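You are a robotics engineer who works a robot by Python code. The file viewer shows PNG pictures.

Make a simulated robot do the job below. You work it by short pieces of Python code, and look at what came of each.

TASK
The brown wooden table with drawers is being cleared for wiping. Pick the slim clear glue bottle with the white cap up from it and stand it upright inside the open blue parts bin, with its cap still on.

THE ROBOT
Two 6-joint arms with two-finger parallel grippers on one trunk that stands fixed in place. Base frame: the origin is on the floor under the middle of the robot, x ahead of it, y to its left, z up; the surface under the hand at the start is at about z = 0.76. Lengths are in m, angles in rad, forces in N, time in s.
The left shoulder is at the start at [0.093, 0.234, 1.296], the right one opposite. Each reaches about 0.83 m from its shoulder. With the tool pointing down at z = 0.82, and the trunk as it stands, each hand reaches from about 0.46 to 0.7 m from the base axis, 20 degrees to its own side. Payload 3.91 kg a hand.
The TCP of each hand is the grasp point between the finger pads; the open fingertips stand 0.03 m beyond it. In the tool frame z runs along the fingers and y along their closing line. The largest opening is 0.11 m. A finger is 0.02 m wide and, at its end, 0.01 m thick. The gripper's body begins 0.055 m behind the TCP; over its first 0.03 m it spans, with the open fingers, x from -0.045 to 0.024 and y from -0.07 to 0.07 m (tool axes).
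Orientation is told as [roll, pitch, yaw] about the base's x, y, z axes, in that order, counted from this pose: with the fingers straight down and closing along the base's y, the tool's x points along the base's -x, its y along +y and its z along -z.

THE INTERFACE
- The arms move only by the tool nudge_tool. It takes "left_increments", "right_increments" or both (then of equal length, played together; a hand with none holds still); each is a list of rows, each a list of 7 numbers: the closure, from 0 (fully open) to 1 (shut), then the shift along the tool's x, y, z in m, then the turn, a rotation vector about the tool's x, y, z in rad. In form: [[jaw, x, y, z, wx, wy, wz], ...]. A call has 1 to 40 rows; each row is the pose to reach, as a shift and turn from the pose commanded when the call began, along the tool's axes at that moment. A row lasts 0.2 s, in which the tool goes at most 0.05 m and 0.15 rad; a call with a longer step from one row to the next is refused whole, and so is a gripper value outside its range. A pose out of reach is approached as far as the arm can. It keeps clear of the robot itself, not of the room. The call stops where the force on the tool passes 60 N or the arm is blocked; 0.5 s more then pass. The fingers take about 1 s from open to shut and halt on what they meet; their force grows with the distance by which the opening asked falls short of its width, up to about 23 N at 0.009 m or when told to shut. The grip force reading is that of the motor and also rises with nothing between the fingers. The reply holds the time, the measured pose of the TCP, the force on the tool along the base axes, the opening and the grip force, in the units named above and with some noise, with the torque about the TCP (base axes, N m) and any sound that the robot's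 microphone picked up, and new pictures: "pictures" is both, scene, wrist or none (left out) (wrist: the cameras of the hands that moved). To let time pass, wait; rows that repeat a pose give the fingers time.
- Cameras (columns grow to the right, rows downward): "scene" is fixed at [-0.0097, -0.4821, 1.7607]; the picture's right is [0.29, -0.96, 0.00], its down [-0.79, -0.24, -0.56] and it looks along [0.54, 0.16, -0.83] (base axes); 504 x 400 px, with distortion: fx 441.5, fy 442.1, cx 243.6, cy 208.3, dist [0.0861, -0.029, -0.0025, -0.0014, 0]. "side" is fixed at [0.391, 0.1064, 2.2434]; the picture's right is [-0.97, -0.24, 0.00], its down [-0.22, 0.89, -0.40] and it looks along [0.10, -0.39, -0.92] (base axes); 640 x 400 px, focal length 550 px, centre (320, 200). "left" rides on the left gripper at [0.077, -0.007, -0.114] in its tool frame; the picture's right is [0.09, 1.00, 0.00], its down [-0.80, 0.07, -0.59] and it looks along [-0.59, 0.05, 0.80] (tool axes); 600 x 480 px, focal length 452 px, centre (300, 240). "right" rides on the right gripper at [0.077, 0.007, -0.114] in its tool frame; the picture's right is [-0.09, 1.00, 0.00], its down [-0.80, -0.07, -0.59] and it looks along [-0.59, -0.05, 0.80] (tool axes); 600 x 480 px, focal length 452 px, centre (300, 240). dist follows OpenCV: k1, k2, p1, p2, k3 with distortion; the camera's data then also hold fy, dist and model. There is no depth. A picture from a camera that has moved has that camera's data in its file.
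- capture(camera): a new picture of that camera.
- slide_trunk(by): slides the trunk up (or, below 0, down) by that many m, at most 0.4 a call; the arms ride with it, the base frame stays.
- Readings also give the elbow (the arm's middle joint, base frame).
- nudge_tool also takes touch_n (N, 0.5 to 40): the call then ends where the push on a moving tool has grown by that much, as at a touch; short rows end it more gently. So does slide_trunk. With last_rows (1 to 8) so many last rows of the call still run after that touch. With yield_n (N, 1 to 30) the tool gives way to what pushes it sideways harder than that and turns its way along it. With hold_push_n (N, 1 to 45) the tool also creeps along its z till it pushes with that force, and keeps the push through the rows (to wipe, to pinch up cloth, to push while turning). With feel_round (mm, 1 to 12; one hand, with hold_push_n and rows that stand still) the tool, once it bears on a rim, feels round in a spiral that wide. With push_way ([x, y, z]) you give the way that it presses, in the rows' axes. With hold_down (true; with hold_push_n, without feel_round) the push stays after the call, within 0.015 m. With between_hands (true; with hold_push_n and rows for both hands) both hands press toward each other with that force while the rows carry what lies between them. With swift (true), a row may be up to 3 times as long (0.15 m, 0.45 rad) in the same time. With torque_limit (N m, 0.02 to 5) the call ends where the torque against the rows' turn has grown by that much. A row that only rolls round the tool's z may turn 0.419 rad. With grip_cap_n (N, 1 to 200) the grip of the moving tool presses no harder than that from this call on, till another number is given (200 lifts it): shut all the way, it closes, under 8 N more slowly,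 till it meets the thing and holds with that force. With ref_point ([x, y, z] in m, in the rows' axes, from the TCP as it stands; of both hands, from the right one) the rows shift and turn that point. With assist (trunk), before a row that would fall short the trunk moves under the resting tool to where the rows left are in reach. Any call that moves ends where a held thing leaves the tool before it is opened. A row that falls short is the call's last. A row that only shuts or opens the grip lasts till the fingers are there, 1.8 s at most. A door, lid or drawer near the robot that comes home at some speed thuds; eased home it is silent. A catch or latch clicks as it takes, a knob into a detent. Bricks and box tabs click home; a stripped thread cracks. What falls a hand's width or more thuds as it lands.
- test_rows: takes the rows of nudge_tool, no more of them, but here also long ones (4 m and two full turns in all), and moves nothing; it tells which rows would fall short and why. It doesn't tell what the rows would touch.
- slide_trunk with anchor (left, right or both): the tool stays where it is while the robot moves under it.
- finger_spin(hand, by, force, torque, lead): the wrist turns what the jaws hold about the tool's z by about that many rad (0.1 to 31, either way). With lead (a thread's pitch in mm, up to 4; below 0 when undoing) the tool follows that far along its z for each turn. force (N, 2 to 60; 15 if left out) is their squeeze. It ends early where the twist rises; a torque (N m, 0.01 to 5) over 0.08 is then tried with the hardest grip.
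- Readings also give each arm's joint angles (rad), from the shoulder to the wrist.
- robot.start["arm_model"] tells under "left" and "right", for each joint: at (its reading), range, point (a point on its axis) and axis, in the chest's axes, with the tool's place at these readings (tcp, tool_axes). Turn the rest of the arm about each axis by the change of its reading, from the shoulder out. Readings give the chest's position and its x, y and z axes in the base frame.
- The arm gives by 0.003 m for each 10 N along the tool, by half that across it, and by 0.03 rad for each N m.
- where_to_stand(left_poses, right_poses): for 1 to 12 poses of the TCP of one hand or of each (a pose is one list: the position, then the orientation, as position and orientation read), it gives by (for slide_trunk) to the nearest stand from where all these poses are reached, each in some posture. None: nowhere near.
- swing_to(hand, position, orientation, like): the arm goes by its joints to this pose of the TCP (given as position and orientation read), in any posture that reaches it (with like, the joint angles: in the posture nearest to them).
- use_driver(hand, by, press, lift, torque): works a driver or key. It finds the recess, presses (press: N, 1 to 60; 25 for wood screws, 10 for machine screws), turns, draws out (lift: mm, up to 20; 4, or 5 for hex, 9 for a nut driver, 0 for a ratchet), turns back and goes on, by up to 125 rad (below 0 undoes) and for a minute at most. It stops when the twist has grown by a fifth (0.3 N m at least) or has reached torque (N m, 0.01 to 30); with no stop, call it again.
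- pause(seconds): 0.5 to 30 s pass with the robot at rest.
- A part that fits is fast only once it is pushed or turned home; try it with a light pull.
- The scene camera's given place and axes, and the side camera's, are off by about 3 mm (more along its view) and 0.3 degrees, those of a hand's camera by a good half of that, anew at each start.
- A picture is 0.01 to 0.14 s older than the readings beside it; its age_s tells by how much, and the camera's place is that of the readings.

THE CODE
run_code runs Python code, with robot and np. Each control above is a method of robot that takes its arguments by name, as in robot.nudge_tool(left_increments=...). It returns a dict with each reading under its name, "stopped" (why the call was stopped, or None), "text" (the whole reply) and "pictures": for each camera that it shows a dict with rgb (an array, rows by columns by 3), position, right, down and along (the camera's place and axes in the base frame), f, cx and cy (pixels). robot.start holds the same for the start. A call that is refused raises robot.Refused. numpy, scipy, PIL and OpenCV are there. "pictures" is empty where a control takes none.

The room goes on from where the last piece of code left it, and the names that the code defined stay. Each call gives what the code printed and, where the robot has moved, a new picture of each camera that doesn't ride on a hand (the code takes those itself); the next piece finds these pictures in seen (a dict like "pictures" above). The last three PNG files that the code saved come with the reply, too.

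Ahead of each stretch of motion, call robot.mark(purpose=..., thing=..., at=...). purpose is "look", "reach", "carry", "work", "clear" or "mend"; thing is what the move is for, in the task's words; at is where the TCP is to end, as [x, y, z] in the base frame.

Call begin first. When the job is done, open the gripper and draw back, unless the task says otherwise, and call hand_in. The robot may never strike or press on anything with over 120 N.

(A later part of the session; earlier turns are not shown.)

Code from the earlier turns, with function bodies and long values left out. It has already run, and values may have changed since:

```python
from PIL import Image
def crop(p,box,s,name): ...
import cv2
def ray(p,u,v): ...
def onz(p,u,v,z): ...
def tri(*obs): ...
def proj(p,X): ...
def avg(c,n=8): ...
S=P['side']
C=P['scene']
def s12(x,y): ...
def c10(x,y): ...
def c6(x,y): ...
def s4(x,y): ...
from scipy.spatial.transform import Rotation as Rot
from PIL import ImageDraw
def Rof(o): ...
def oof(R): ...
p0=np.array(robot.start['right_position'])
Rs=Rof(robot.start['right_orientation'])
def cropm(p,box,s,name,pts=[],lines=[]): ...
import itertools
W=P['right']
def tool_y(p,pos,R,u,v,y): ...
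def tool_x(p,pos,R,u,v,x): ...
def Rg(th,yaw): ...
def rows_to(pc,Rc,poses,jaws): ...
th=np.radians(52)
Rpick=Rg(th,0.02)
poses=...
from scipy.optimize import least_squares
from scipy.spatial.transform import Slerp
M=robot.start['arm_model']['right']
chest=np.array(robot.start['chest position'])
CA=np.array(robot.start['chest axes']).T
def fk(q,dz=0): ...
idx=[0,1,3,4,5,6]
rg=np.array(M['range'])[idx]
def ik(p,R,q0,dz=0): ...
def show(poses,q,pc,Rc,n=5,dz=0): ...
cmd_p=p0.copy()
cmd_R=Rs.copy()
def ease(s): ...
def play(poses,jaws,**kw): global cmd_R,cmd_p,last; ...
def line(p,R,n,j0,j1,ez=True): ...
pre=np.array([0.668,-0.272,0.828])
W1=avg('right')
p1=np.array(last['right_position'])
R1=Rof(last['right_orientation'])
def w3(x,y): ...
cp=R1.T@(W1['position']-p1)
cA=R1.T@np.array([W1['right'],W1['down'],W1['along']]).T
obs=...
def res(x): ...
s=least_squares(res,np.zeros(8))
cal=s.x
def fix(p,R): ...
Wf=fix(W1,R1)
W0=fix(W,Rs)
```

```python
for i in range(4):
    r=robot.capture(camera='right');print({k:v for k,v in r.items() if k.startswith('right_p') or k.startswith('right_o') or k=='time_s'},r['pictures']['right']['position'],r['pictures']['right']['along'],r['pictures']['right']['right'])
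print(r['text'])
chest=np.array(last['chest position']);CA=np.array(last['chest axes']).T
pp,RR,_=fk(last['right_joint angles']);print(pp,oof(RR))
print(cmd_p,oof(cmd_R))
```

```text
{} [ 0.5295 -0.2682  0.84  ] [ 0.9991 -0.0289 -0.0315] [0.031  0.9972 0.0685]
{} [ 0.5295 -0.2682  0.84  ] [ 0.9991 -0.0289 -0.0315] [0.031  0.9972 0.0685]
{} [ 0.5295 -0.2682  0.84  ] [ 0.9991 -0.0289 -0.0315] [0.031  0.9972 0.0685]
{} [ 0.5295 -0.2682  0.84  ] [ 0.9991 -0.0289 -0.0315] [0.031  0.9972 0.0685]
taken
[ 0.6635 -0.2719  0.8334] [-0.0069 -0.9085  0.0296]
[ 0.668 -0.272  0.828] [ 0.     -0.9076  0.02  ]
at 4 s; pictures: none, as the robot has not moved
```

```python
Rpick=Rg(th,-0.002)
robot.mark(purpose='reach',thing='slim clear glue bottle with the white cap',at=[0.685,-0.2704,0.788])
ps,js=line([0.686,-0.2705,0.786],Rpick,8,0.68,0.74,ez=False)
play(ps,[0.74]*8,touch_n=4)
W2=avg('right',4);crop(W2,(100,0,500,320),3,'a.png')
def true_pose(p):
    A=np.array([p['right'],p['down'],p['along']]).T
    R=Rot.from_matrix(A@cA0.T).as_matrix();return p['position']-R@np.array([0.077,0.007,-0.114]),R
cA0=Rot.from_matrix(np.array([[-0.0888,0.996,0],[-0.8005,-0.0714,-0.595],[-0.5927,-0.0528,0.8037]]).T).as_matrix()
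pt,Rt=true_pose(W2);print(pt,oof(Rt))
```

```text
time_s: 6.6
right_position: [0.685, -0.2704, 0.7882]
right_orientation: [-0.002, -0.907, -0.001]
right_force: [-1.0, 0.2, 0.6]
right_torque: [0.01, 0.01, -0.02]
right_grip_width: 0.0281
right_grip_force: 0.2
right_joint angles: [0.431, 0.136, 0.0, 0.949, 0.112, -0.461, 0.045]
right_elbow: [0.2523, -0.2714, 0.9819]
right joints allow a turn about the tool's z of: [2.967, -2.967]
trunk travel left (down, up): [-0.785, 0.155]
chest position: [0.006, -0.0004, 1.2905]
chest axes: [[1.0, 0.0, -0.0049], [0.0, 1.0, 0.0001], [0.0049, -0.0001, 1.0]]
stopped None
[ 0.6845 -0.2703  0.7881] [-0.0006 -0.9071 -0.0002]
at 7 s; pictures: scene, side, a.png
```

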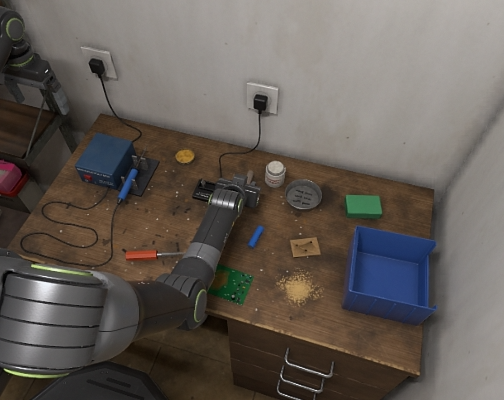

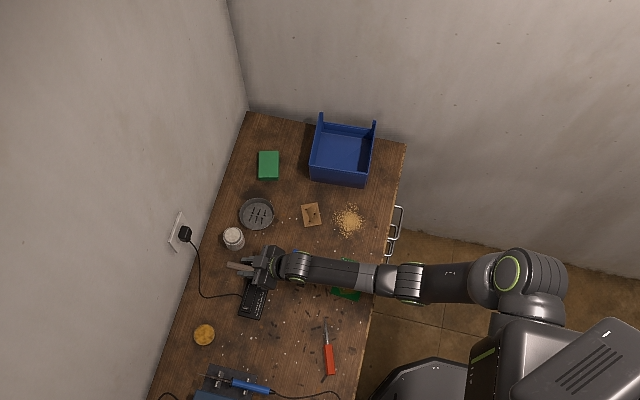

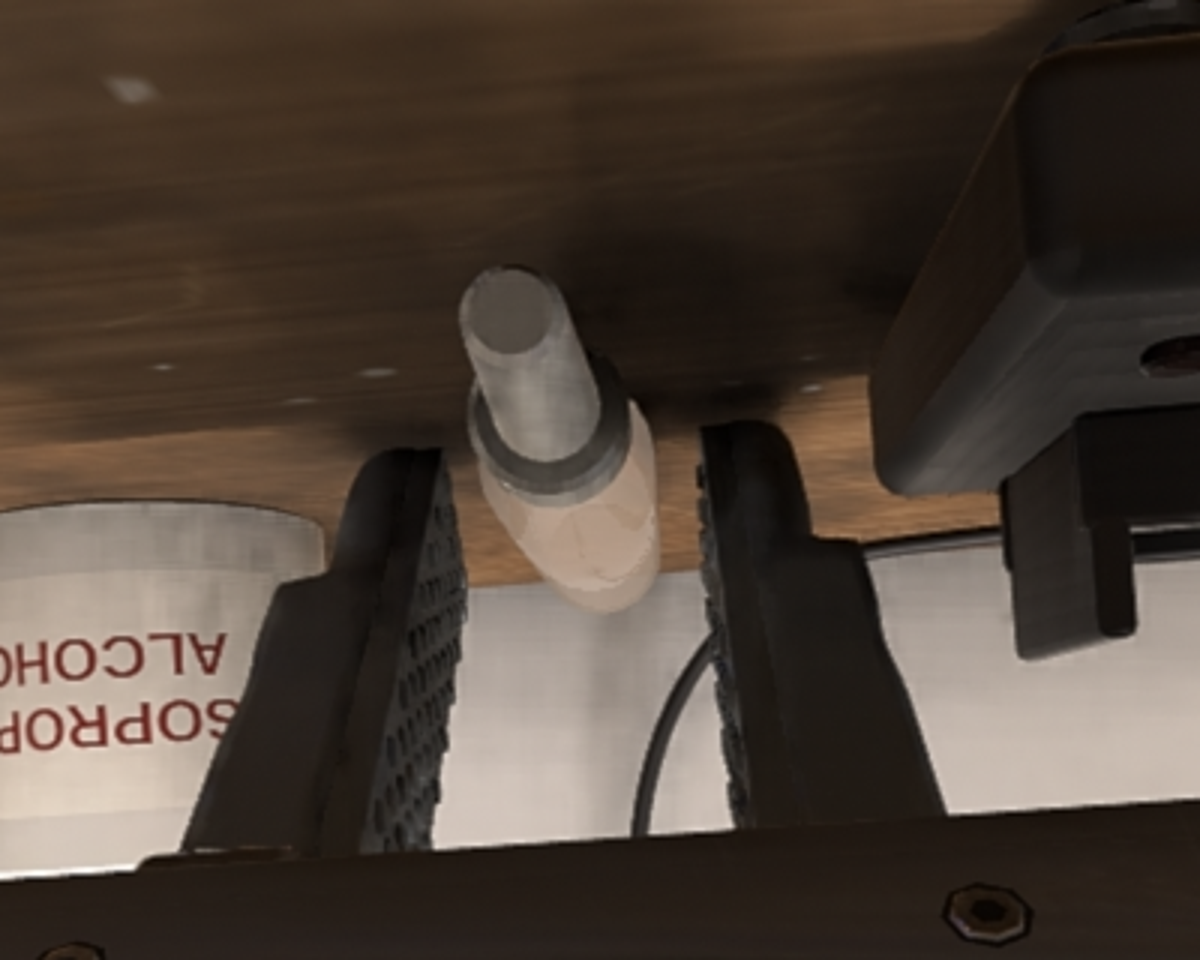

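```python
W2f=fix(W2,Rt)
print('base',tri((W2f,*w3(607,558)),(Wf,*w3(594,318)),(S,*s12(205,530))),'collar',tri((W2f,*w3(550,417)),(Wf,*w3(563,45)),(S,*s12(565,610))),'tip',tri((W2f,*w3(510,312)),(S,*s12(685,636))))
play([(cmd_p,cmd_R)]*2,[1,1],grip_cap_n=14)
W3=avg('right',4);crop(W3,(100,0,500,320),3,'a.png')
pg,Rgr=true_pose(W3);print(pg,oof(Rgr))
```

```text
base (array([ 0.752 , -0.2704,  0.7683]), [0.0004, 0.0007, 0.0006]) collar (array([ 0.6652, -0.2711,  0.7689]), [0.0002, 0.001, 0.0012]) tip (array([ 0.6366, -0.2719,  0.7692]), [0.001, 0.001])
time_s: 7.9
right_position: [0.6859, -0.2702, 0.7895]
right_orientation: [0.001, -0.905, -0.001]
right_force: [0.1, -0.2, 0.0]
right_mean force: [0.1, 0.02, 0.11]
right_torque: [-0.01, -0.02, -0.01]
right_grip_width: 0.0169
right_grip_force: 12.3
right_joint angles: [0.431, 0.136, 0.0, 0.951, 0.112, -0.464, 0.047]
right_elbow: [0.2523, -0.2714, 0.9819]
right joints allow a turn about the tool's z of: [2.967, -2.967]
trunk travel left (down, up): [-0.785, 0.155]
chest position: [0.0058, -0.0004, 1.2905]
chest axes: [[1.0, 0.0, -0.0048], [0.0, 1.0, 0.0001], [0.0048, -0.0001, 1.0]]
stopped None
[ 0.6851 -0.27    0.7891] [-0.0035 -0.9063  0.0009]
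at 8 s; pictures: scene, side, a.png
```

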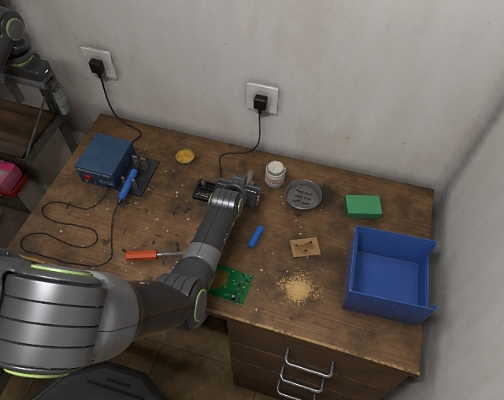

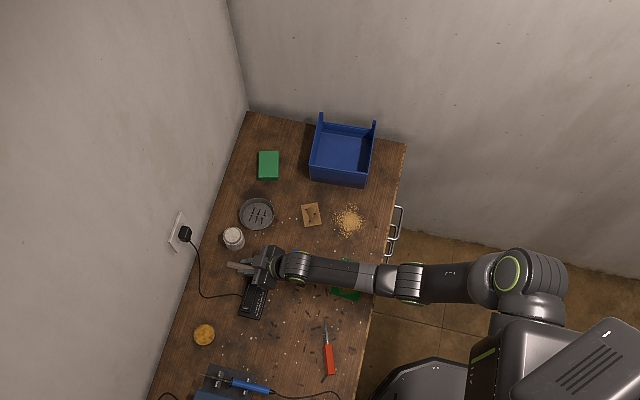

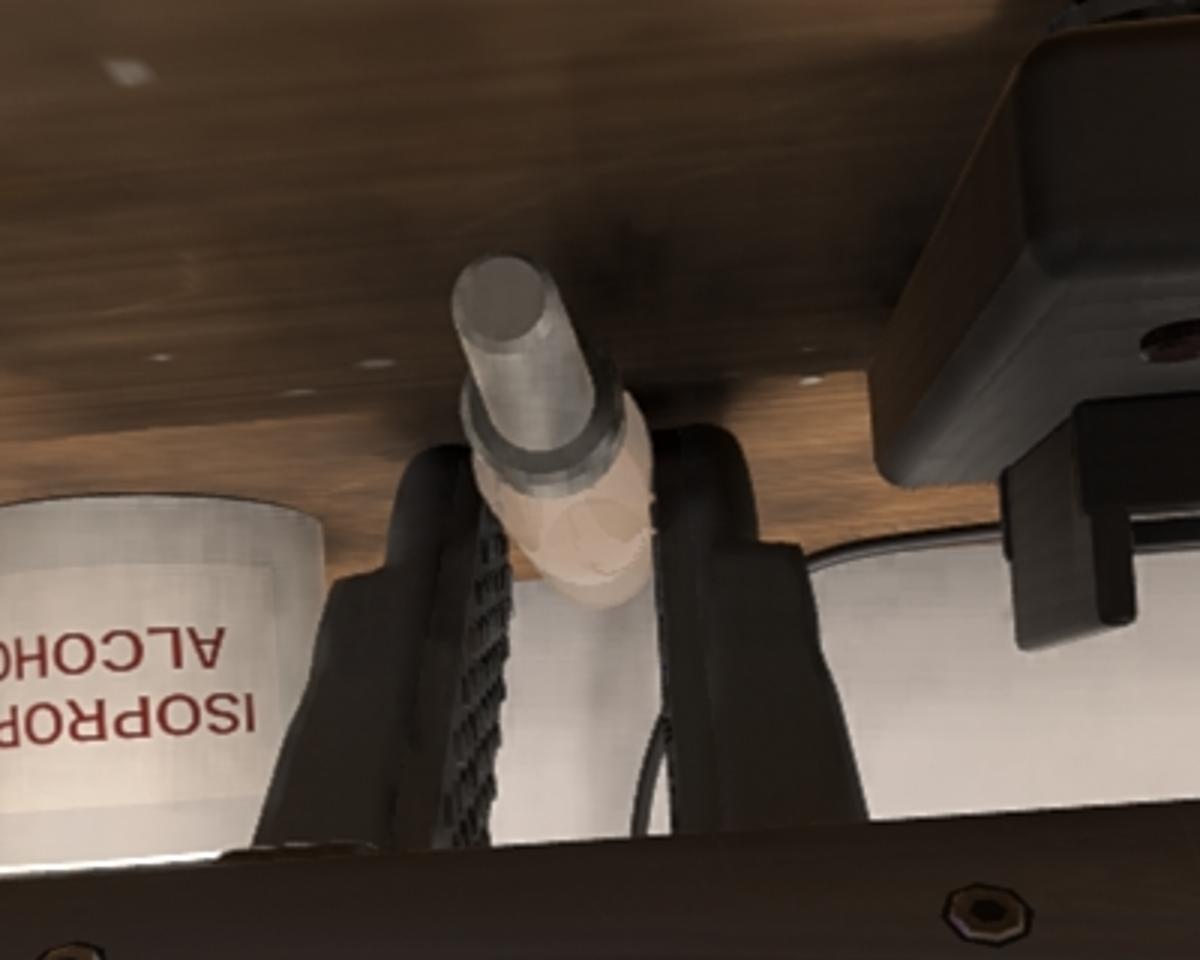

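```python
def s10(x,y): return (295+x/10-.5,100+y/10-.5)
for n,a,b in [('far-left',(140,650),(220,277)),('near-left',(724,745),(180,662)),('far-right',(247,117),(695,367)),('near-right',(812,205),(698,780)),('floor far-right',(260,323),(587,505)),('front top far',(288,222),(648,455)),('bot near-left',(695,890),(135,768))]:
    print(n,tri((S,*s10(*a)),(C,*c6(*b))))
print('rim at .872',[onz(S,*s10(*a),.872) for a in [(140,650),(724,745),(247,117),(812,205)]])
print('foot',onz(S,*s10(695,890),.76),onz(S,*s10(162,803),.76),'floor front',onz(S,*s10(260,323),.764),onz(S,*s10(660,382),.764))
base_t=Rgr.T@(np.array([0.752,-0.2707,0.7685])-pg);print('base_t',base_t)
Rplace=Rg(th-np.pi/2,np.pi/2+0.065)
B=np.array([cmd_p,[0.680,-0.272,0.95],[0.56,-0.42,1.02],[0.517,-0.693,0.965]])
n=24;ss=ease(np.linspace(0,1,n+1)[1:]);sl=Slerp([0,1],Rot.from_matrix([cmd_R,Rplace]))
carry=[]
for k,s in enumerate(ss):
    p=(1-s)**3*B[0]+3*s*(1-s)**2*B[1]+3*s*s*(1-s)*B[2]+s**3*B[3]
    u=np.clip((k+1-3)/(n-3),0,1); u=0.45*u+0.55*ease(u)
    carry.append((p,sl(min(u,1)).as_matrix()))
pv,Rv=cmd_p,cmd_R
for p,R in carry:
    print(p,p+R@base_t,round(np.linalg.norm(p-pv),3),round(Rot.from_matrix(R@Rv.T).magnitude(),3));pv,Rv=p,R
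print(robot.test_rows(right_increments=rows_to(cmd_p,cmd_R,carry+[(np.array([0.517,-0.695,0.822]),Rplace)],[1]*(n+1)))['text'])
```

```text
far-left (array([ 0.592 , -0.5745,  0.8758]), [0.0012, 0.0012])
near-left (array([ 0.4275, -0.5855,  0.8741]), [0.0014, 0.0014])
far-right (array([ 0.6046, -0.7516,  0.8753]), [0.0006, 0.0006])
near-right (array([ 0.438 , -0.7624,  0.8735]), [0.0003, 0.0003])
floor far-right (array([ 0.5993, -0.7467,  0.768 ]), [0.0004, 0.0004])
front top far (array([ 0.5921, -0.7508,  0.8256]), [0.0018, 0.0018])
bot near-left (array([ 0.4287, -0.5878,  0.7727]), [0.0014, 0.0014])
rim at .872 [array([ 0.5919, -0.5753,  0.872 ]), array([ 0.4267, -0.5853,  0.872 ]), array([ 0.6048, -0.753 ,  0.872 ]), array([ 0.4379, -0.763 ,  0.872 ])]
foot [ 0.4281 -0.5926  0.76  ] [ 0.5892 -0.5826  0.76  ] floor front [ 0.5997 -0.7485  0.764 ] [ 0.4745 -0.7576  0.764 ]
base_t [-0.025  -0.0005  0.0654]
[ 0.6859 -0.2705  0.7881] [ 0.7528 -0.2712  0.7676] 0.002 0.0
[ 0.6856 -0.2707  0.7943] [ 0.7525 -0.2714  0.7738] 0.006 0.0
[ 0.6848 -0.2713  0.8043] [ 0.7517 -0.272   0.7838] 0.01 0.0
[ 0.6833 -0.2728  0.8177] [ 0.7496 -0.2721  0.7952] 0.014 0.052
[ 0.6807 -0.2756  0.8338] [ 0.7461 -0.2733  0.8089] 0.017 0.065
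[ 0.6766 -0.2805  0.8519] [ 0.7407 -0.2764  0.8241] 0.019 0.078
[ 0.6708 -0.288   0.8712] [ 0.7332 -0.2822  0.84  ] 0.022 0.09
[ 0.6631 -0.2988  0.8909] [ 0.7232 -0.2912  0.8559] 0.024 0.1
[ 0.6535 -0.3131  0.9101] [ 0.7108 -0.3042  0.8709] 0.026 0.11
[ 0.6421 -0.3314  0.928 ] [ 0.6961 -0.3215  0.8846] 0.028 0.118
[ 0.6292 -0.3538  0.944 ] [ 0.6793 -0.3433  0.8963] 0.03 0.125
[ 0.6154 -0.3799  0.9576] [ 0.6611 -0.3696  0.9056] 0.033 0.13
[ 0.601  -0.4096  0.9684] [ 0.642  -0.4001  0.9125] 0.035 0.132
[ 0.5868 -0.4421  0.9762] [ 0.6228 -0.4341  0.9167] 0.036 0.133
[ 0.5732 -0.4766  0.9811] [ 0.6042 -0.4707  0.9186] 0.037 0.132
[ 0.5607 -0.512   0.9833] [ 0.5868 -0.5089  0.9184] 0.038 0.13
[ 0.5496 -0.5473  0.9832] [ 0.5711 -0.5472  0.9165] 0.037 0.125
[ 0.5402 -0.5812  0.9812] [ 0.5574 -0.5844  0.9134] 0.035 0.118
[ 0.5326 -0.6124  0.9781] [ 0.5459 -0.6191  0.9097] 0.032 0.11
[ 0.5266 -0.6398  0.9744] [ 0.5367 -0.6499  0.9058] 0.028 0.1
[ 0.5222 -0.6624  0.9707] [ 0.5295 -0.6756  0.9024] 0.023 0.09
[ 0.5193 -0.6792  0.9677] [ 0.5243 -0.6952  0.8997] 0.017 0.078
[ 0.5176 -0.6895  0.9657] [ 0.5208 -0.708   0.8983] 0.011 0.065
[ 0.517 -0.693  0.965] [ 0.5189 -0.7135  0.8981] 0.004 0.052
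every row is in reach
at 8 s; pictures: scene, side
```

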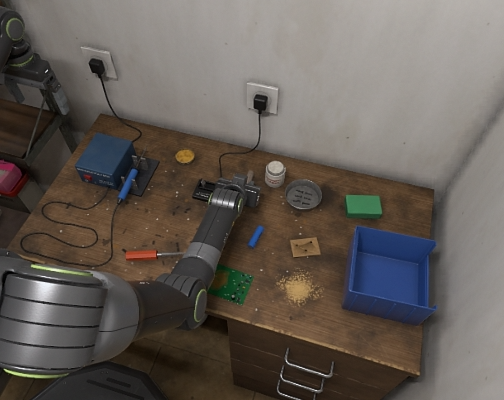

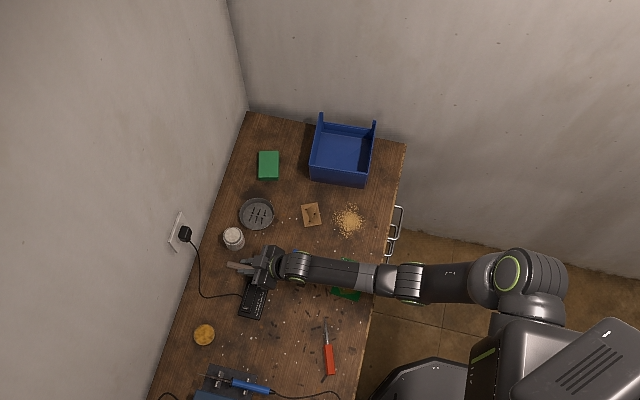

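```python
robot.mark(purpose='carry',thing='slim clear glue bottle with the white cap',at=[0.517,-0.693,0.831])
play(carry,[1]*n)
W4=avg('right',4);crop(W4,(100,0,500,320),3,'a.png');crop(W4,(0,0,600,480),2,'b.png')
p4,R4=true_pose(W4);print(p4,oof(R4),oof(cmd_R))
C4=avg('scene');S4=avg('side');crop(C4,(340,180,460,320),8,'c.png')
```

```text
time_s: 12.4
right_position: [0.5269, -0.6365, 0.9762]
right_orientation: [-0.181, 0.477, 1.36]
right_force: [-0.2, -0.3, -0.7]
right_torque: [0.02, 0.03, -0.04]
right_grip_width: 0.0
right_grip_force: 18.5
right_joint angles: [0.428, 0.866, 0.0, 1.267, 0.33, -1.614, -1.593]
right_elbow: [0.2233, -0.4952, 1.0974]
right joints allow a turn about the tool's z of: [4.538, -1.396]
trunk travel left (down, up): [-0.785, 0.155]
chest position: [0.0061, -0.0015, 1.29]
chest axes: [[1.0, 0.0, -0.0047], [0.0, 1.0, 0.0013], [0.0047, -0.0013, 1.0]]
heard: thud, thud
stopped in row 20 (right hand): the held thing left the tool; the commanded pose is now the measured one
stopped stopped in row 20 (right hand): the held thing left the tool; the commanded pose is now the measured one
[ 0.5269 -0.6364  0.9769] [-0.1818  0.4773  1.3591] [-0.181  0.477  1.36 ]
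at 13 s; pictures: scene, side, a.png, b.png, c.png
```

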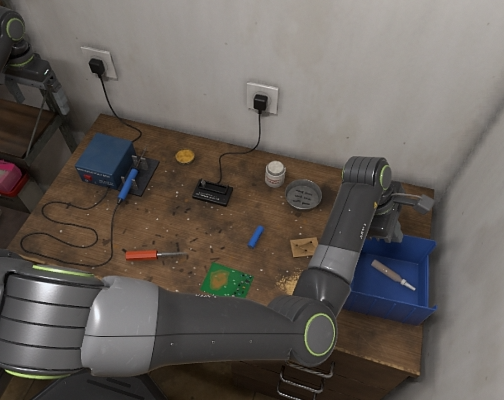

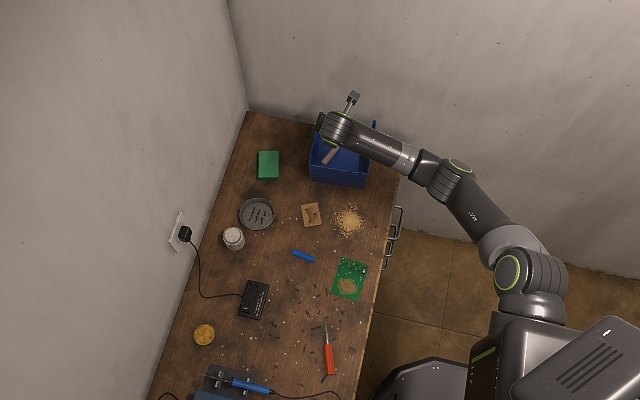

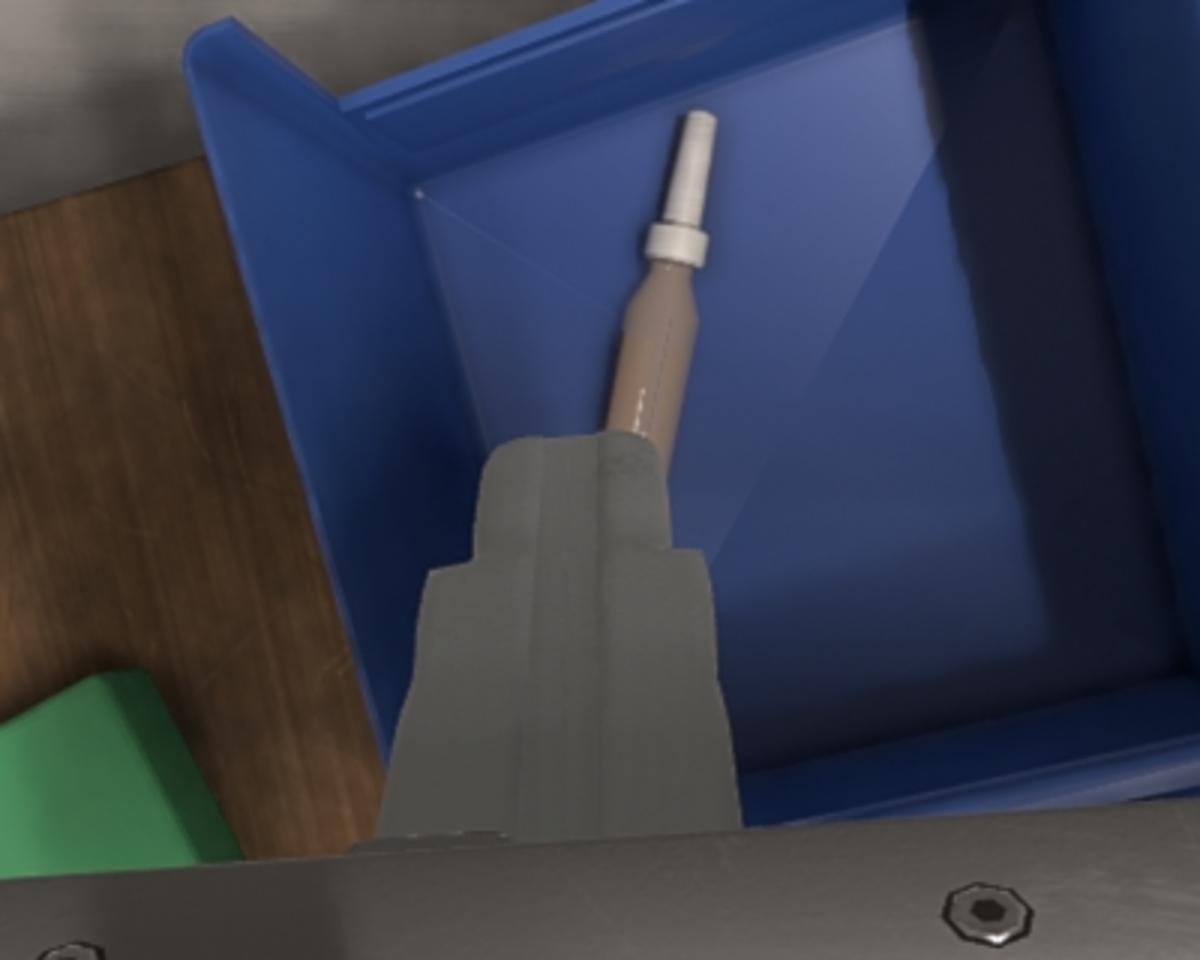

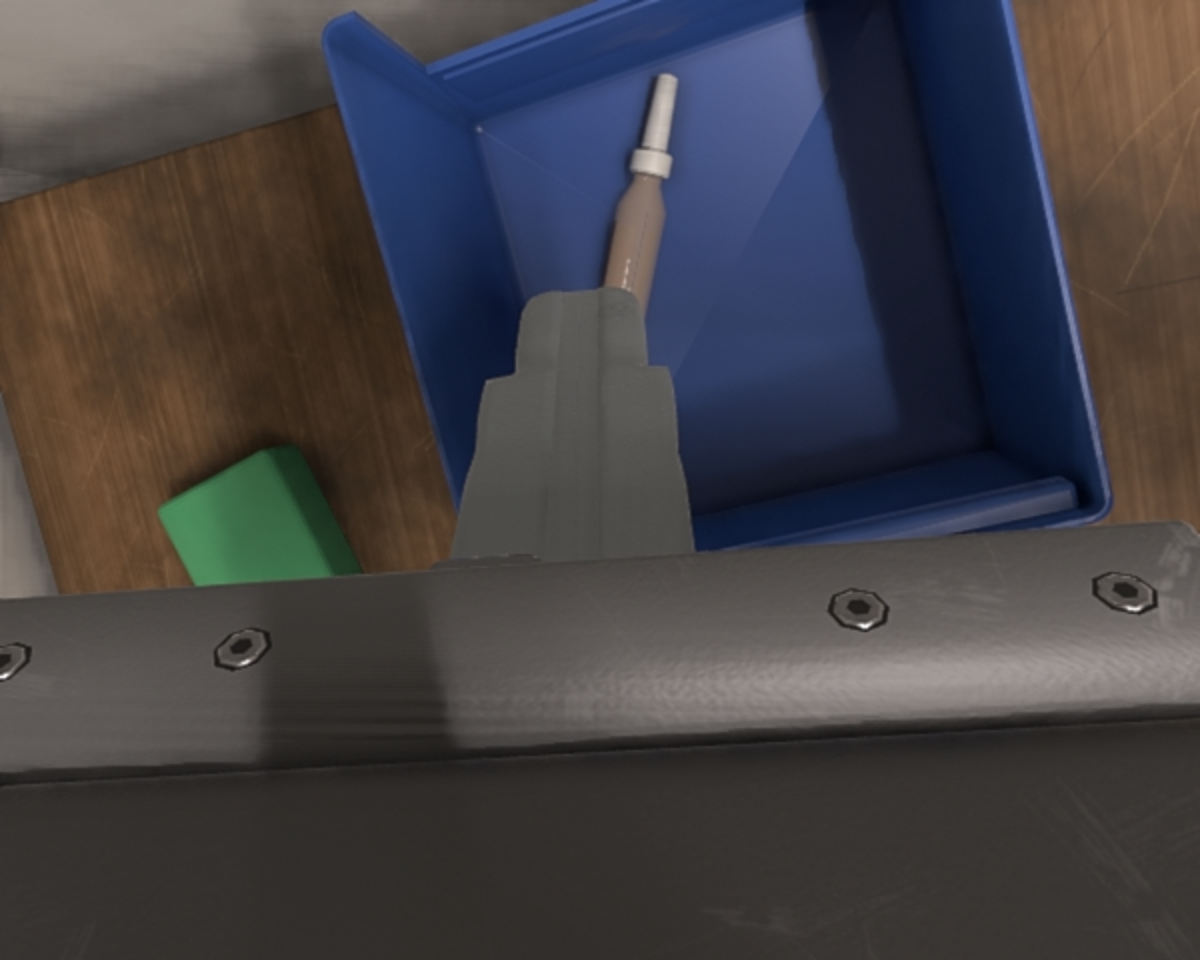

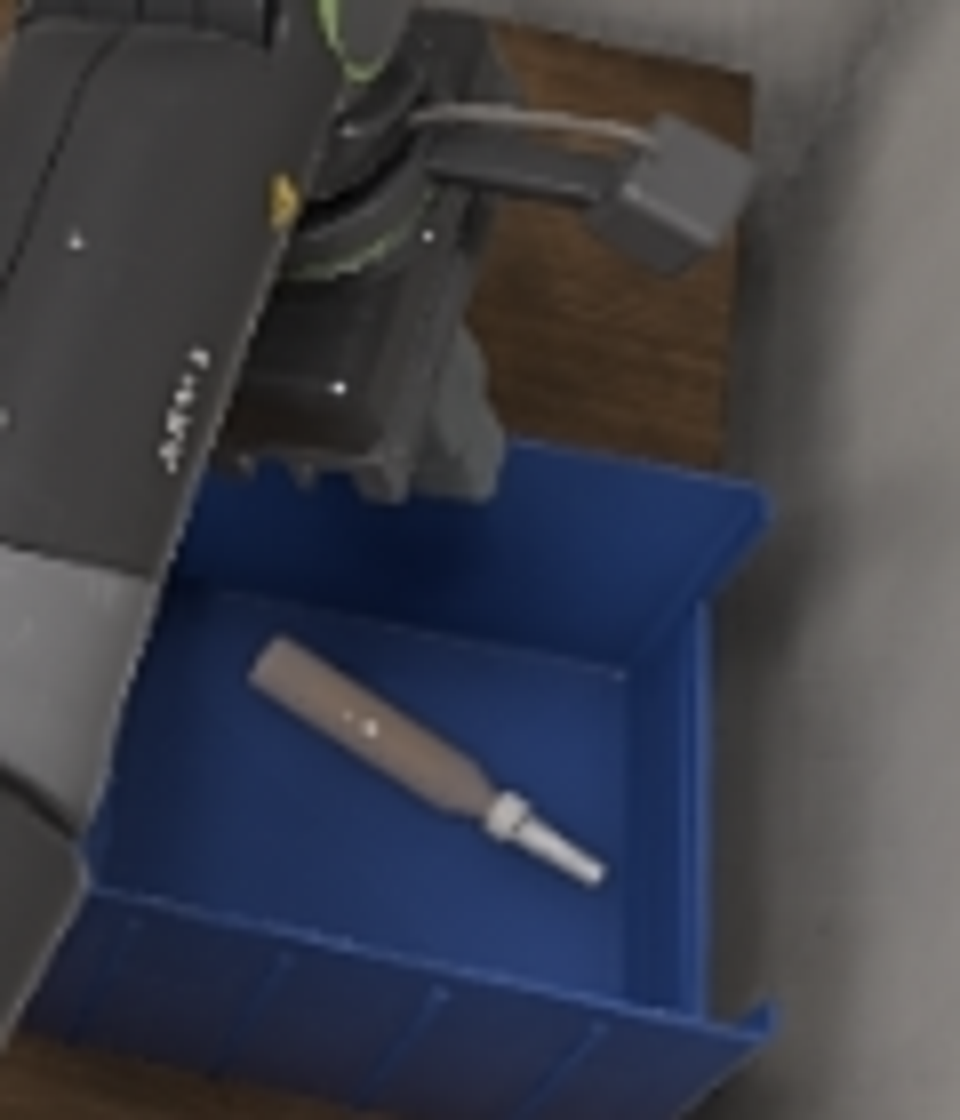

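```python
W4=avg('right',4);W4f=fix(W4,R4)
def c8(x,y): return (340+x/8-.5,180+y/8-.5)
def w2(x,y): return (x/2-.5,y/2-.5)
print('tip',tri((W4f,*w3(701,113)),(C4,*c8(600,876))))
print('collar',tri((W4f,*w3(677,246)),(C4,*c8(508,815))))
print('floor corner',tri((W4f,*w3(419,193)),(C4,*c8(620,676)),(S,*s10(260,323))))
print('rim far right',tri((W4f,*w3(188,55)),(C,*c6(695,367)),(S,*s10(247,117))))
print('rim near left',tri((W4f,*w2(1107,515)),(C,*c6(180,662)),(S,*s10(724,745))))
print('lip',onz(W4f,*w2(1065,480),.868),onz(W4f,*w2(720,548),.868),'floor near-left',onz(W4f,*w2(993,450),.764))
for z in (.772,.775):
    print(z,'W',onz(W4f,*w3(701,113),z),onz(W4f,*w3(677,246),z),onz(W4f,*w3(662,318),z),onz(W4f,*w3(642,425),z))
    print(z,'C',onz(C4,*c8(600,876),z),onz(C4,*c8(508,815),z),onz(C4,*c8(265,655),z))
print('wall/floor',onz(S,420,235,0),onz(S,500,251,0),onz(S,635,278,0))
for nme,q in dict(envelope=(485,498),dust=(635,522),dish=(267,497),sponge=(315,300),batt1=(412,648),batt2=(497,680),pcb=(640,757),sdtip=(541,908)).items(): print(nme,onz(S,*s4(*q),.765))
crop(S4,(295,100,395,200),10,'a.png')
# plan view of the table from the side camera
xs=np.linspace(.87,.30,855);ys=np.linspace(-.1,-.82,1080)
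X,Y=np.meshgrid(xs,ys,indexing='ij');D=np.stack([X,Y,np.full_like(X,.76)],-1)-S['position']
u=320+S['f']*(D@S['right'])/(D@S['along']);v=200+S['f']*(D@S['down'])/(D@S['along'])
top=cv2.remap(S['rgb'],u.astype(np.float32),v.astype(np.float32),cv2.INTER_CUBIC)
im=Image.fromarray(top);d=ImageDraw.Draw(im)
for x in np.arange(.4,.85,.1): r=(.87-x)*1500;d.line([(0,r),(1080,r)],fill='gray');d.text((2,r),'%.1f'%x)
for y in np.arange(-.2,-.81,-.1): c=(-.1-y)*1500;d.line([(c,0),(c,855)],fill='gray');d.text((c,2),'%.1f'%y)
im.save('b.png')
```

```text
tip (array([ 0.5209, -0.7405,  0.7824]), [0.0014, 0.0014])
collar (array([ 0.5315, -0.7126,  0.785 ]), [0.0014, 0.0014])
floor corner (array([ 0.597 , -0.7445,  0.7693]), [0.0032, 0.0015, 0.0021])
rim far right (array([ 0.6033, -0.7497,  0.8746]), [0.0046, 0.0029, 0.0017])
rim near left (array([ 0.4279, -0.5859,  0.8729]), [0.0003, 0.0014, 0.0016])
lip [ 0.4352 -0.5953  0.868 ] [ 0.5234 -0.5914  0.868 ] floor near-left [ 0.4317 -0.5885  0.764 ]
0.772 W [ 0.5216 -0.7419  0.772 ] [ 0.533  -0.7137  0.772 ] [ 0.5399 -0.6981  0.772 ] [ 0.5498 -0.6741  0.772 ]
0.772 C [ 0.5268 -0.7447  0.772 ] [ 0.5387 -0.7172  0.772 ] [ 0.5714 -0.6411  0.772 ]
0.775 W [ 0.5214 -0.7411  0.775 ] [ 0.5327 -0.7131  0.775 ] [ 0.5395 -0.6976  0.775 ] [ 0.5493 -0.6739  0.775 ]
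0.775 C [ 0.5251 -0.7439  0.775 ] [ 0.5371 -0.7164  0.775 ] [ 0.5696 -0.6406  0.775 ]
wall/floor [ 0.1652 -0.7912  0.    ] [-0.1798 -0.8011  0.    ] [-0.7431 -0.8172  0.    ]
envelope [ 0.5613 -0.4734  0.765 ]
dust [ 0.4514 -0.4811  0.765 ]
dish [ 0.7153 -0.4364  0.765 ]
sponge [ 0.7257 -0.5994  0.765 ]
batt1 [ 0.5833 -0.3504  0.765 ]
batt2 [ 0.5193 -0.3418  0.765 ]
pcb [ 0.4099 -0.3116  0.765 ]
sdtip [ 0.4518 -0.194   0.765 ]
at 13 s; pictures: a.png, b.png
```

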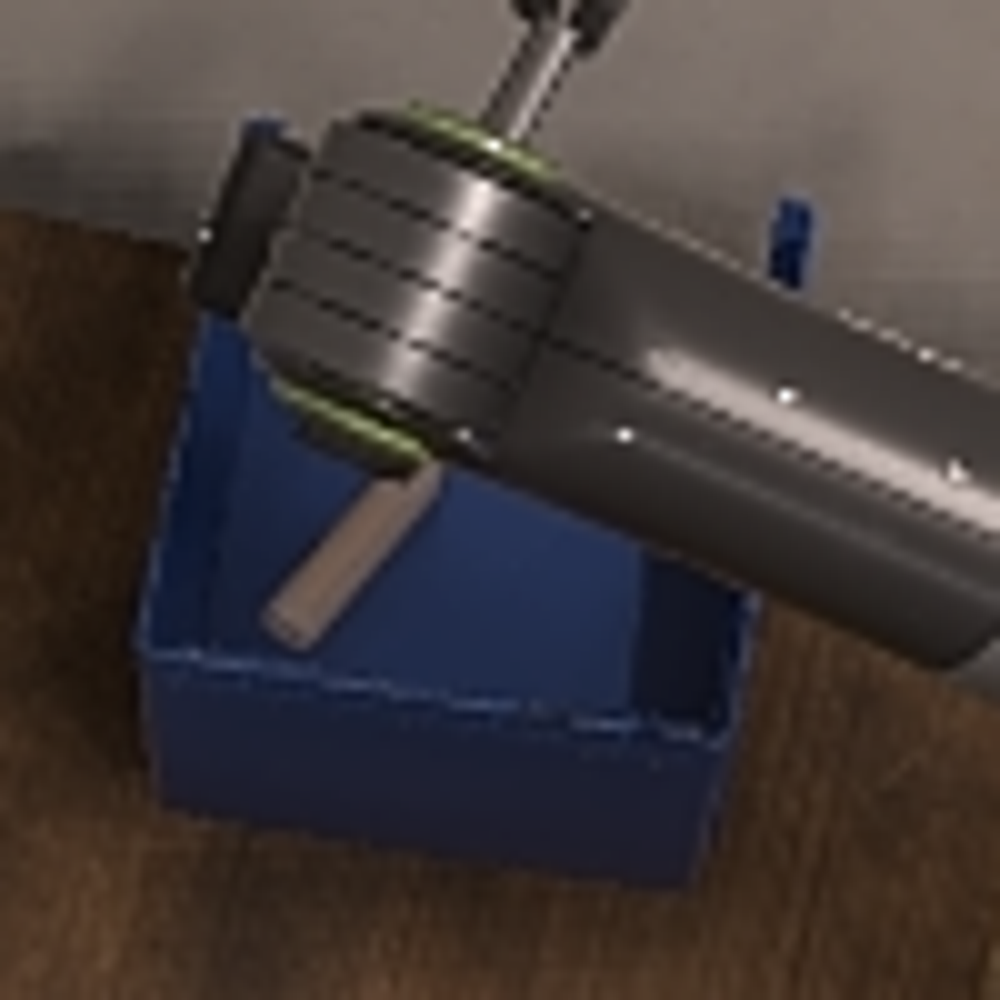

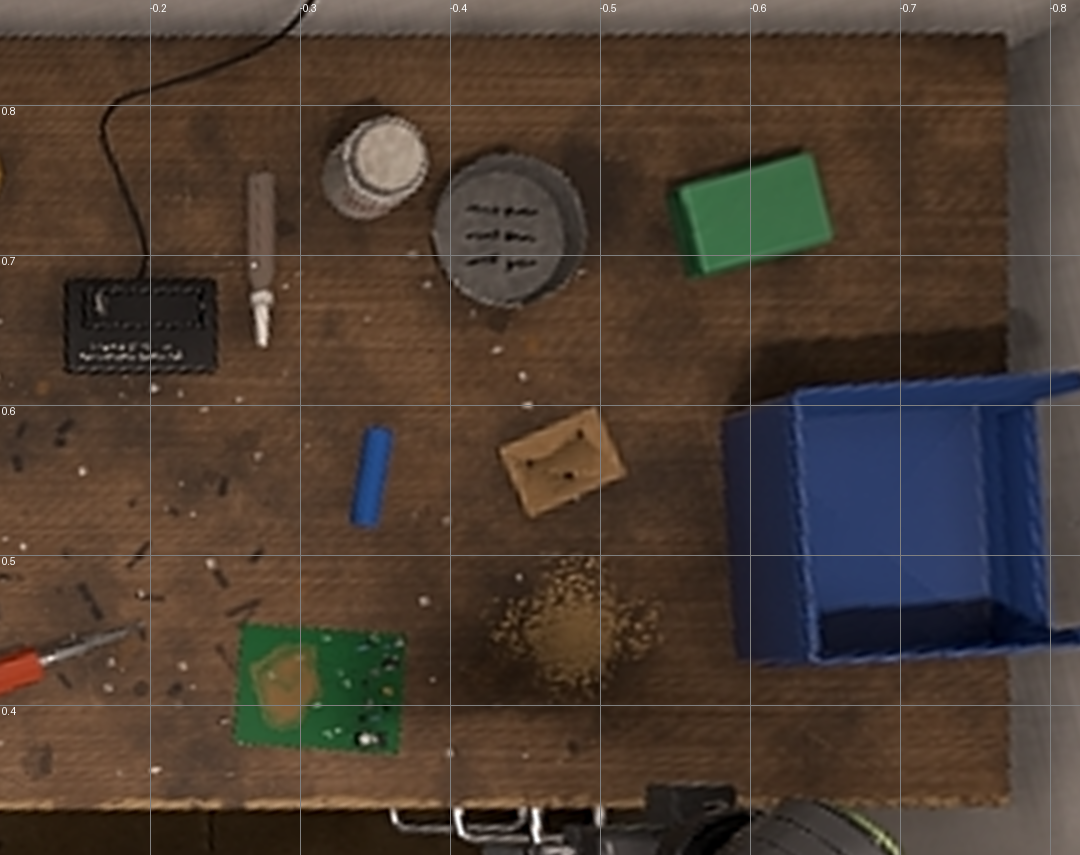

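```python
def crops(p,box,s,name,lo=0,hi=255):
    a=np.clip((p['rgb'].astype(float)-lo)/(hi-lo),0,1)*255
    im=Image.fromarray(a.astype(np.uint8)).crop(box); im=im.resize((im.width*s,im.height*s),Image.BICUBIC); im.save(name);return im
a=crops(S,(200,0,300,130),6,'t.png',50,170);b=crops(C,(404,80,504,210),6,'t.png',50,190)
im=Image.new('RGB',(1200,780));im.paste(a,(0,0));im.paste(b,(600,0));im.save('a.png')
def boxl(p,R,xs,ys,zs):
    cs=list(itertools.product(xs,ys,zs))
    return [(p+R@np.array(a),p+R@np.array(b)) for a in cs for b in cs if sum(np.array(a)!=np.array(b))==1]
def handl(p,R):
    return boxl(p,R,(-.024,.024),(-.058,.058),(-.055,-.09))+boxl(p+R@np.array([.077,.007,-.114]),R@cA0,(-.0125,.0125),(-.0125,.0125),(0,-.025))
cropm(C4,(340,150,460,260),9,'b.png',[p4],handl(p4,R4))
cropm(S4,(295,80,395,170),10,'c.png',[p4],handl(p4,R4))
print('plug',tri((S,180,232),(C,262,98)))
```

```text
plug (array([ 0.8406, -0.2714,  0.9714]), [0.0027, 0.0027])
at 13 s; pictures: a.png, b.png, c.png
```

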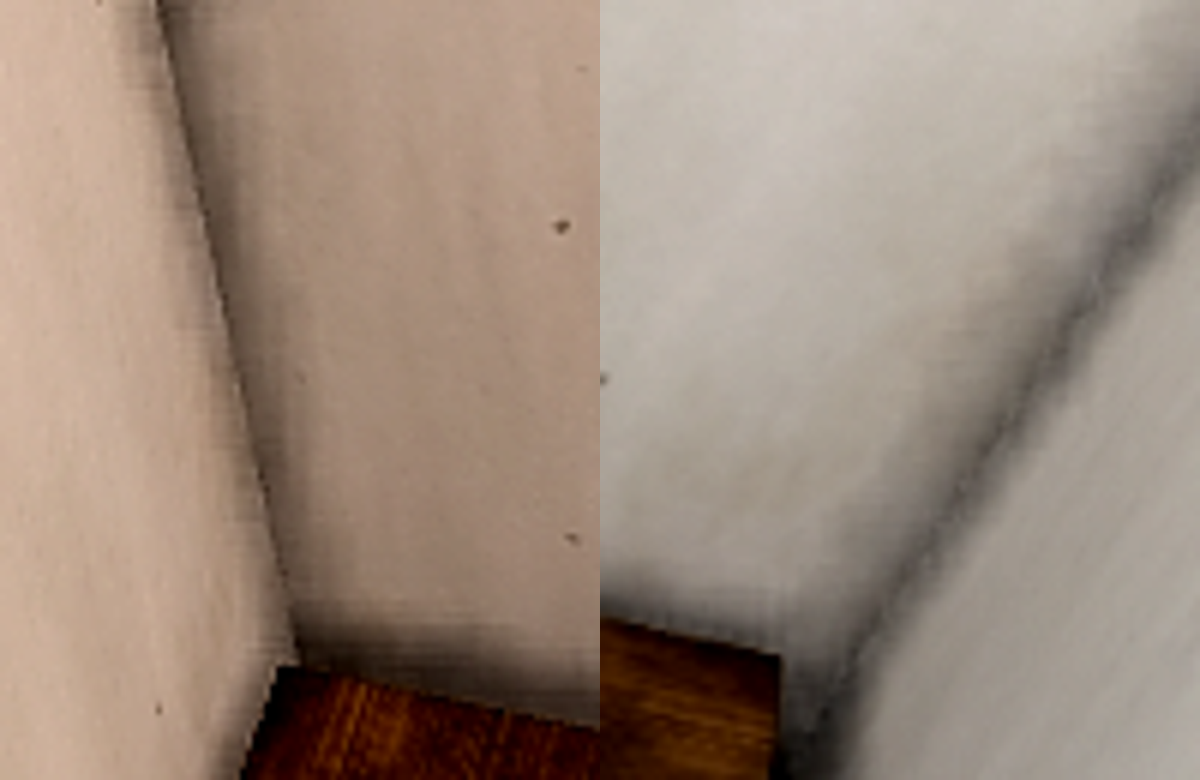

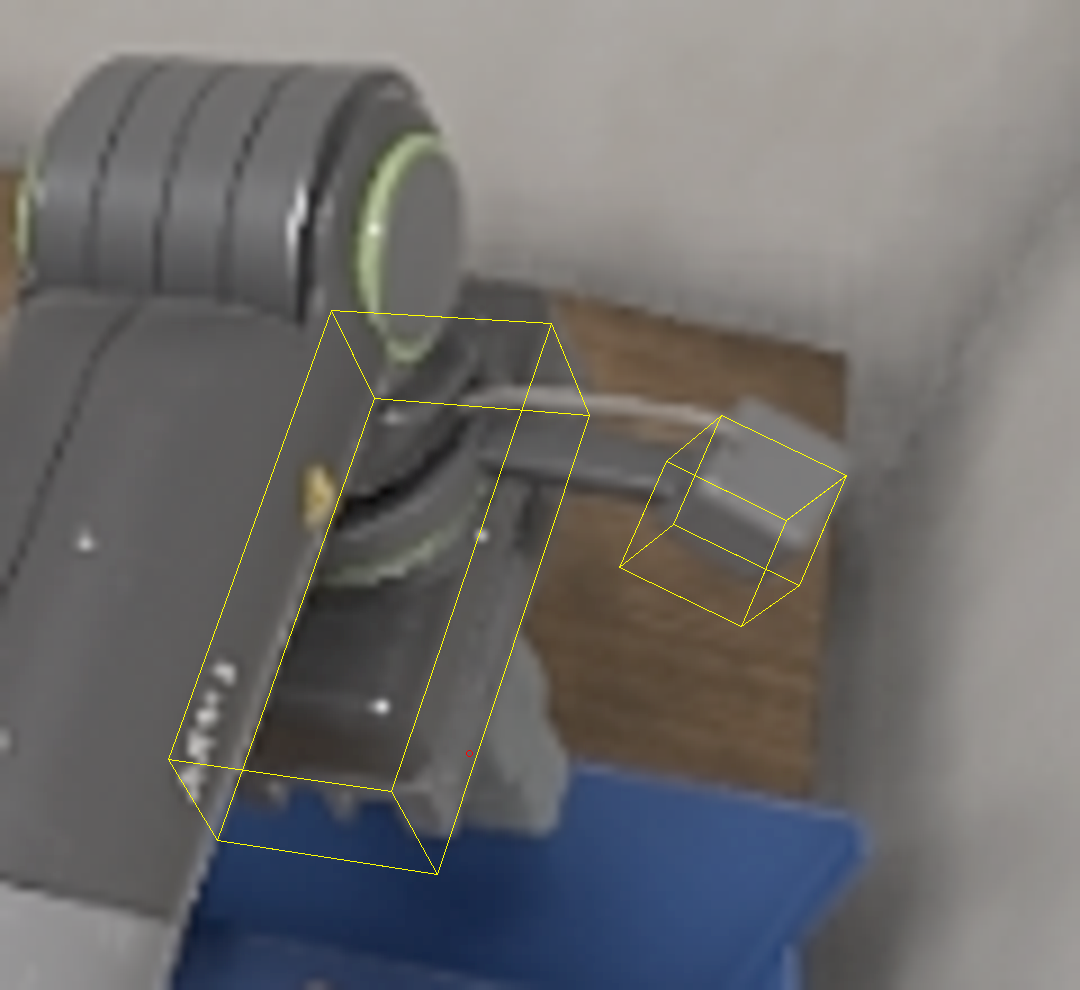

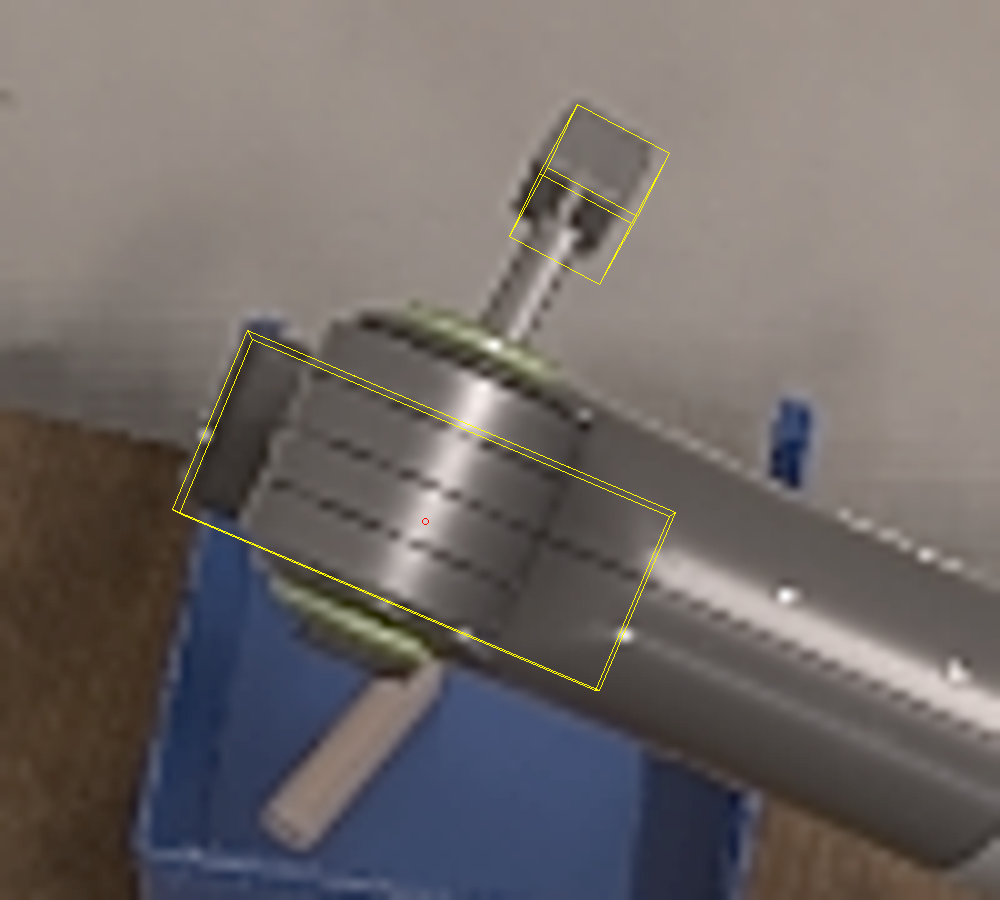

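```python
def line2(p,u,v):
    o,d=ray(p,u,v);return o[:2],d[:2]/np.linalg.norm(d[:2])
for (a,b) in [((297,640),(855,660)),((160,5),(1100,275)),((230,325),(1180,160))]:
    o1,d1=line2(S,200+a[0]/6-.5,a[1]/6-.5);o2,d2=line2(C,404+(b[0]-600)/6-.5,80+b[1]/6-.5)
    t=np.linalg.solve(np.array([d1,-d2]).T,o2-o1);print('corner',o1+d1*t[0])
print('table right edge',onz(W4f,*w2(0,203),.76),onz(W4f,*w2(335,103),.76))
for z in (.772,.775,.778):
    print(z,'S base',onz(S4,*s10(283,634),z),'S mid',onz(S4,*s10(405,485),z))
print('floor corner W+S',tri((W4f,*w3(419,193)),(S,*s10(260,323))),onz(W4f,*w3(419,193),.764))
print('sponge corner',tri((W4f,*w2(160,510)),(S,*s4(275,244))),tri((W4f,*w2(160,510)),(C,*c6(356,96))))
print('rim far right',onz(W4f,*w3(188,55),.873),onz(W4f,*w3(385,770),.873),onz(W4f,*w2(1107,515),.873),onz(W4f,*w2(1012,0),.873))
print('rim far right raw',onz(W4,*w3(188,55),.873),onz(W4,*w3(385,770),.873))
```

```text
corner [ 0.8505 -0.801 ]
corner [ 0.8506 -0.7992]
corner [ 0.8504 -0.8006]
table right edge [ 0.8181 -0.7683  0.76  ] [ 0.6532 -0.7689  0.76  ]
0.772 S base [ 0.566  -0.6405  0.772 ] S mid [ 0.542  -0.6991  0.772 ]
0.775 S base [ 0.5657 -0.639   0.775 ] S mid [ 0.5417 -0.6974  0.775 ]
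0.778 S base [ 0.5653 -0.6375  0.778 ] S mid [ 0.5414 -0.6958  0.778 ]
floor corner W+S (array([ 0.5965, -0.7432,  0.7704]), [0.0026, 0.0026]) [ 0.5959 -0.7437  0.764 ]
sponge corner (array([ 0.7616, -0.6259,  0.7855]), [0.0024, 0.0024]) (array([ 0.7519, -0.6255,  0.7999]), [0.0034, 0.0034])
rim far right [ 0.6008 -0.7462  0.873 ] [ 0.5942 -0.6139  0.873 ] [ 0.4282 -0.5861  0.873 ] [ 0.4336 -0.7092  0.873 ]
rim far right raw [ 0.6018 -0.7483  0.873 ] [ 0.5956 -0.6157  0.873 ]
at 13 s; pictures: none, as the robot has not moved
```

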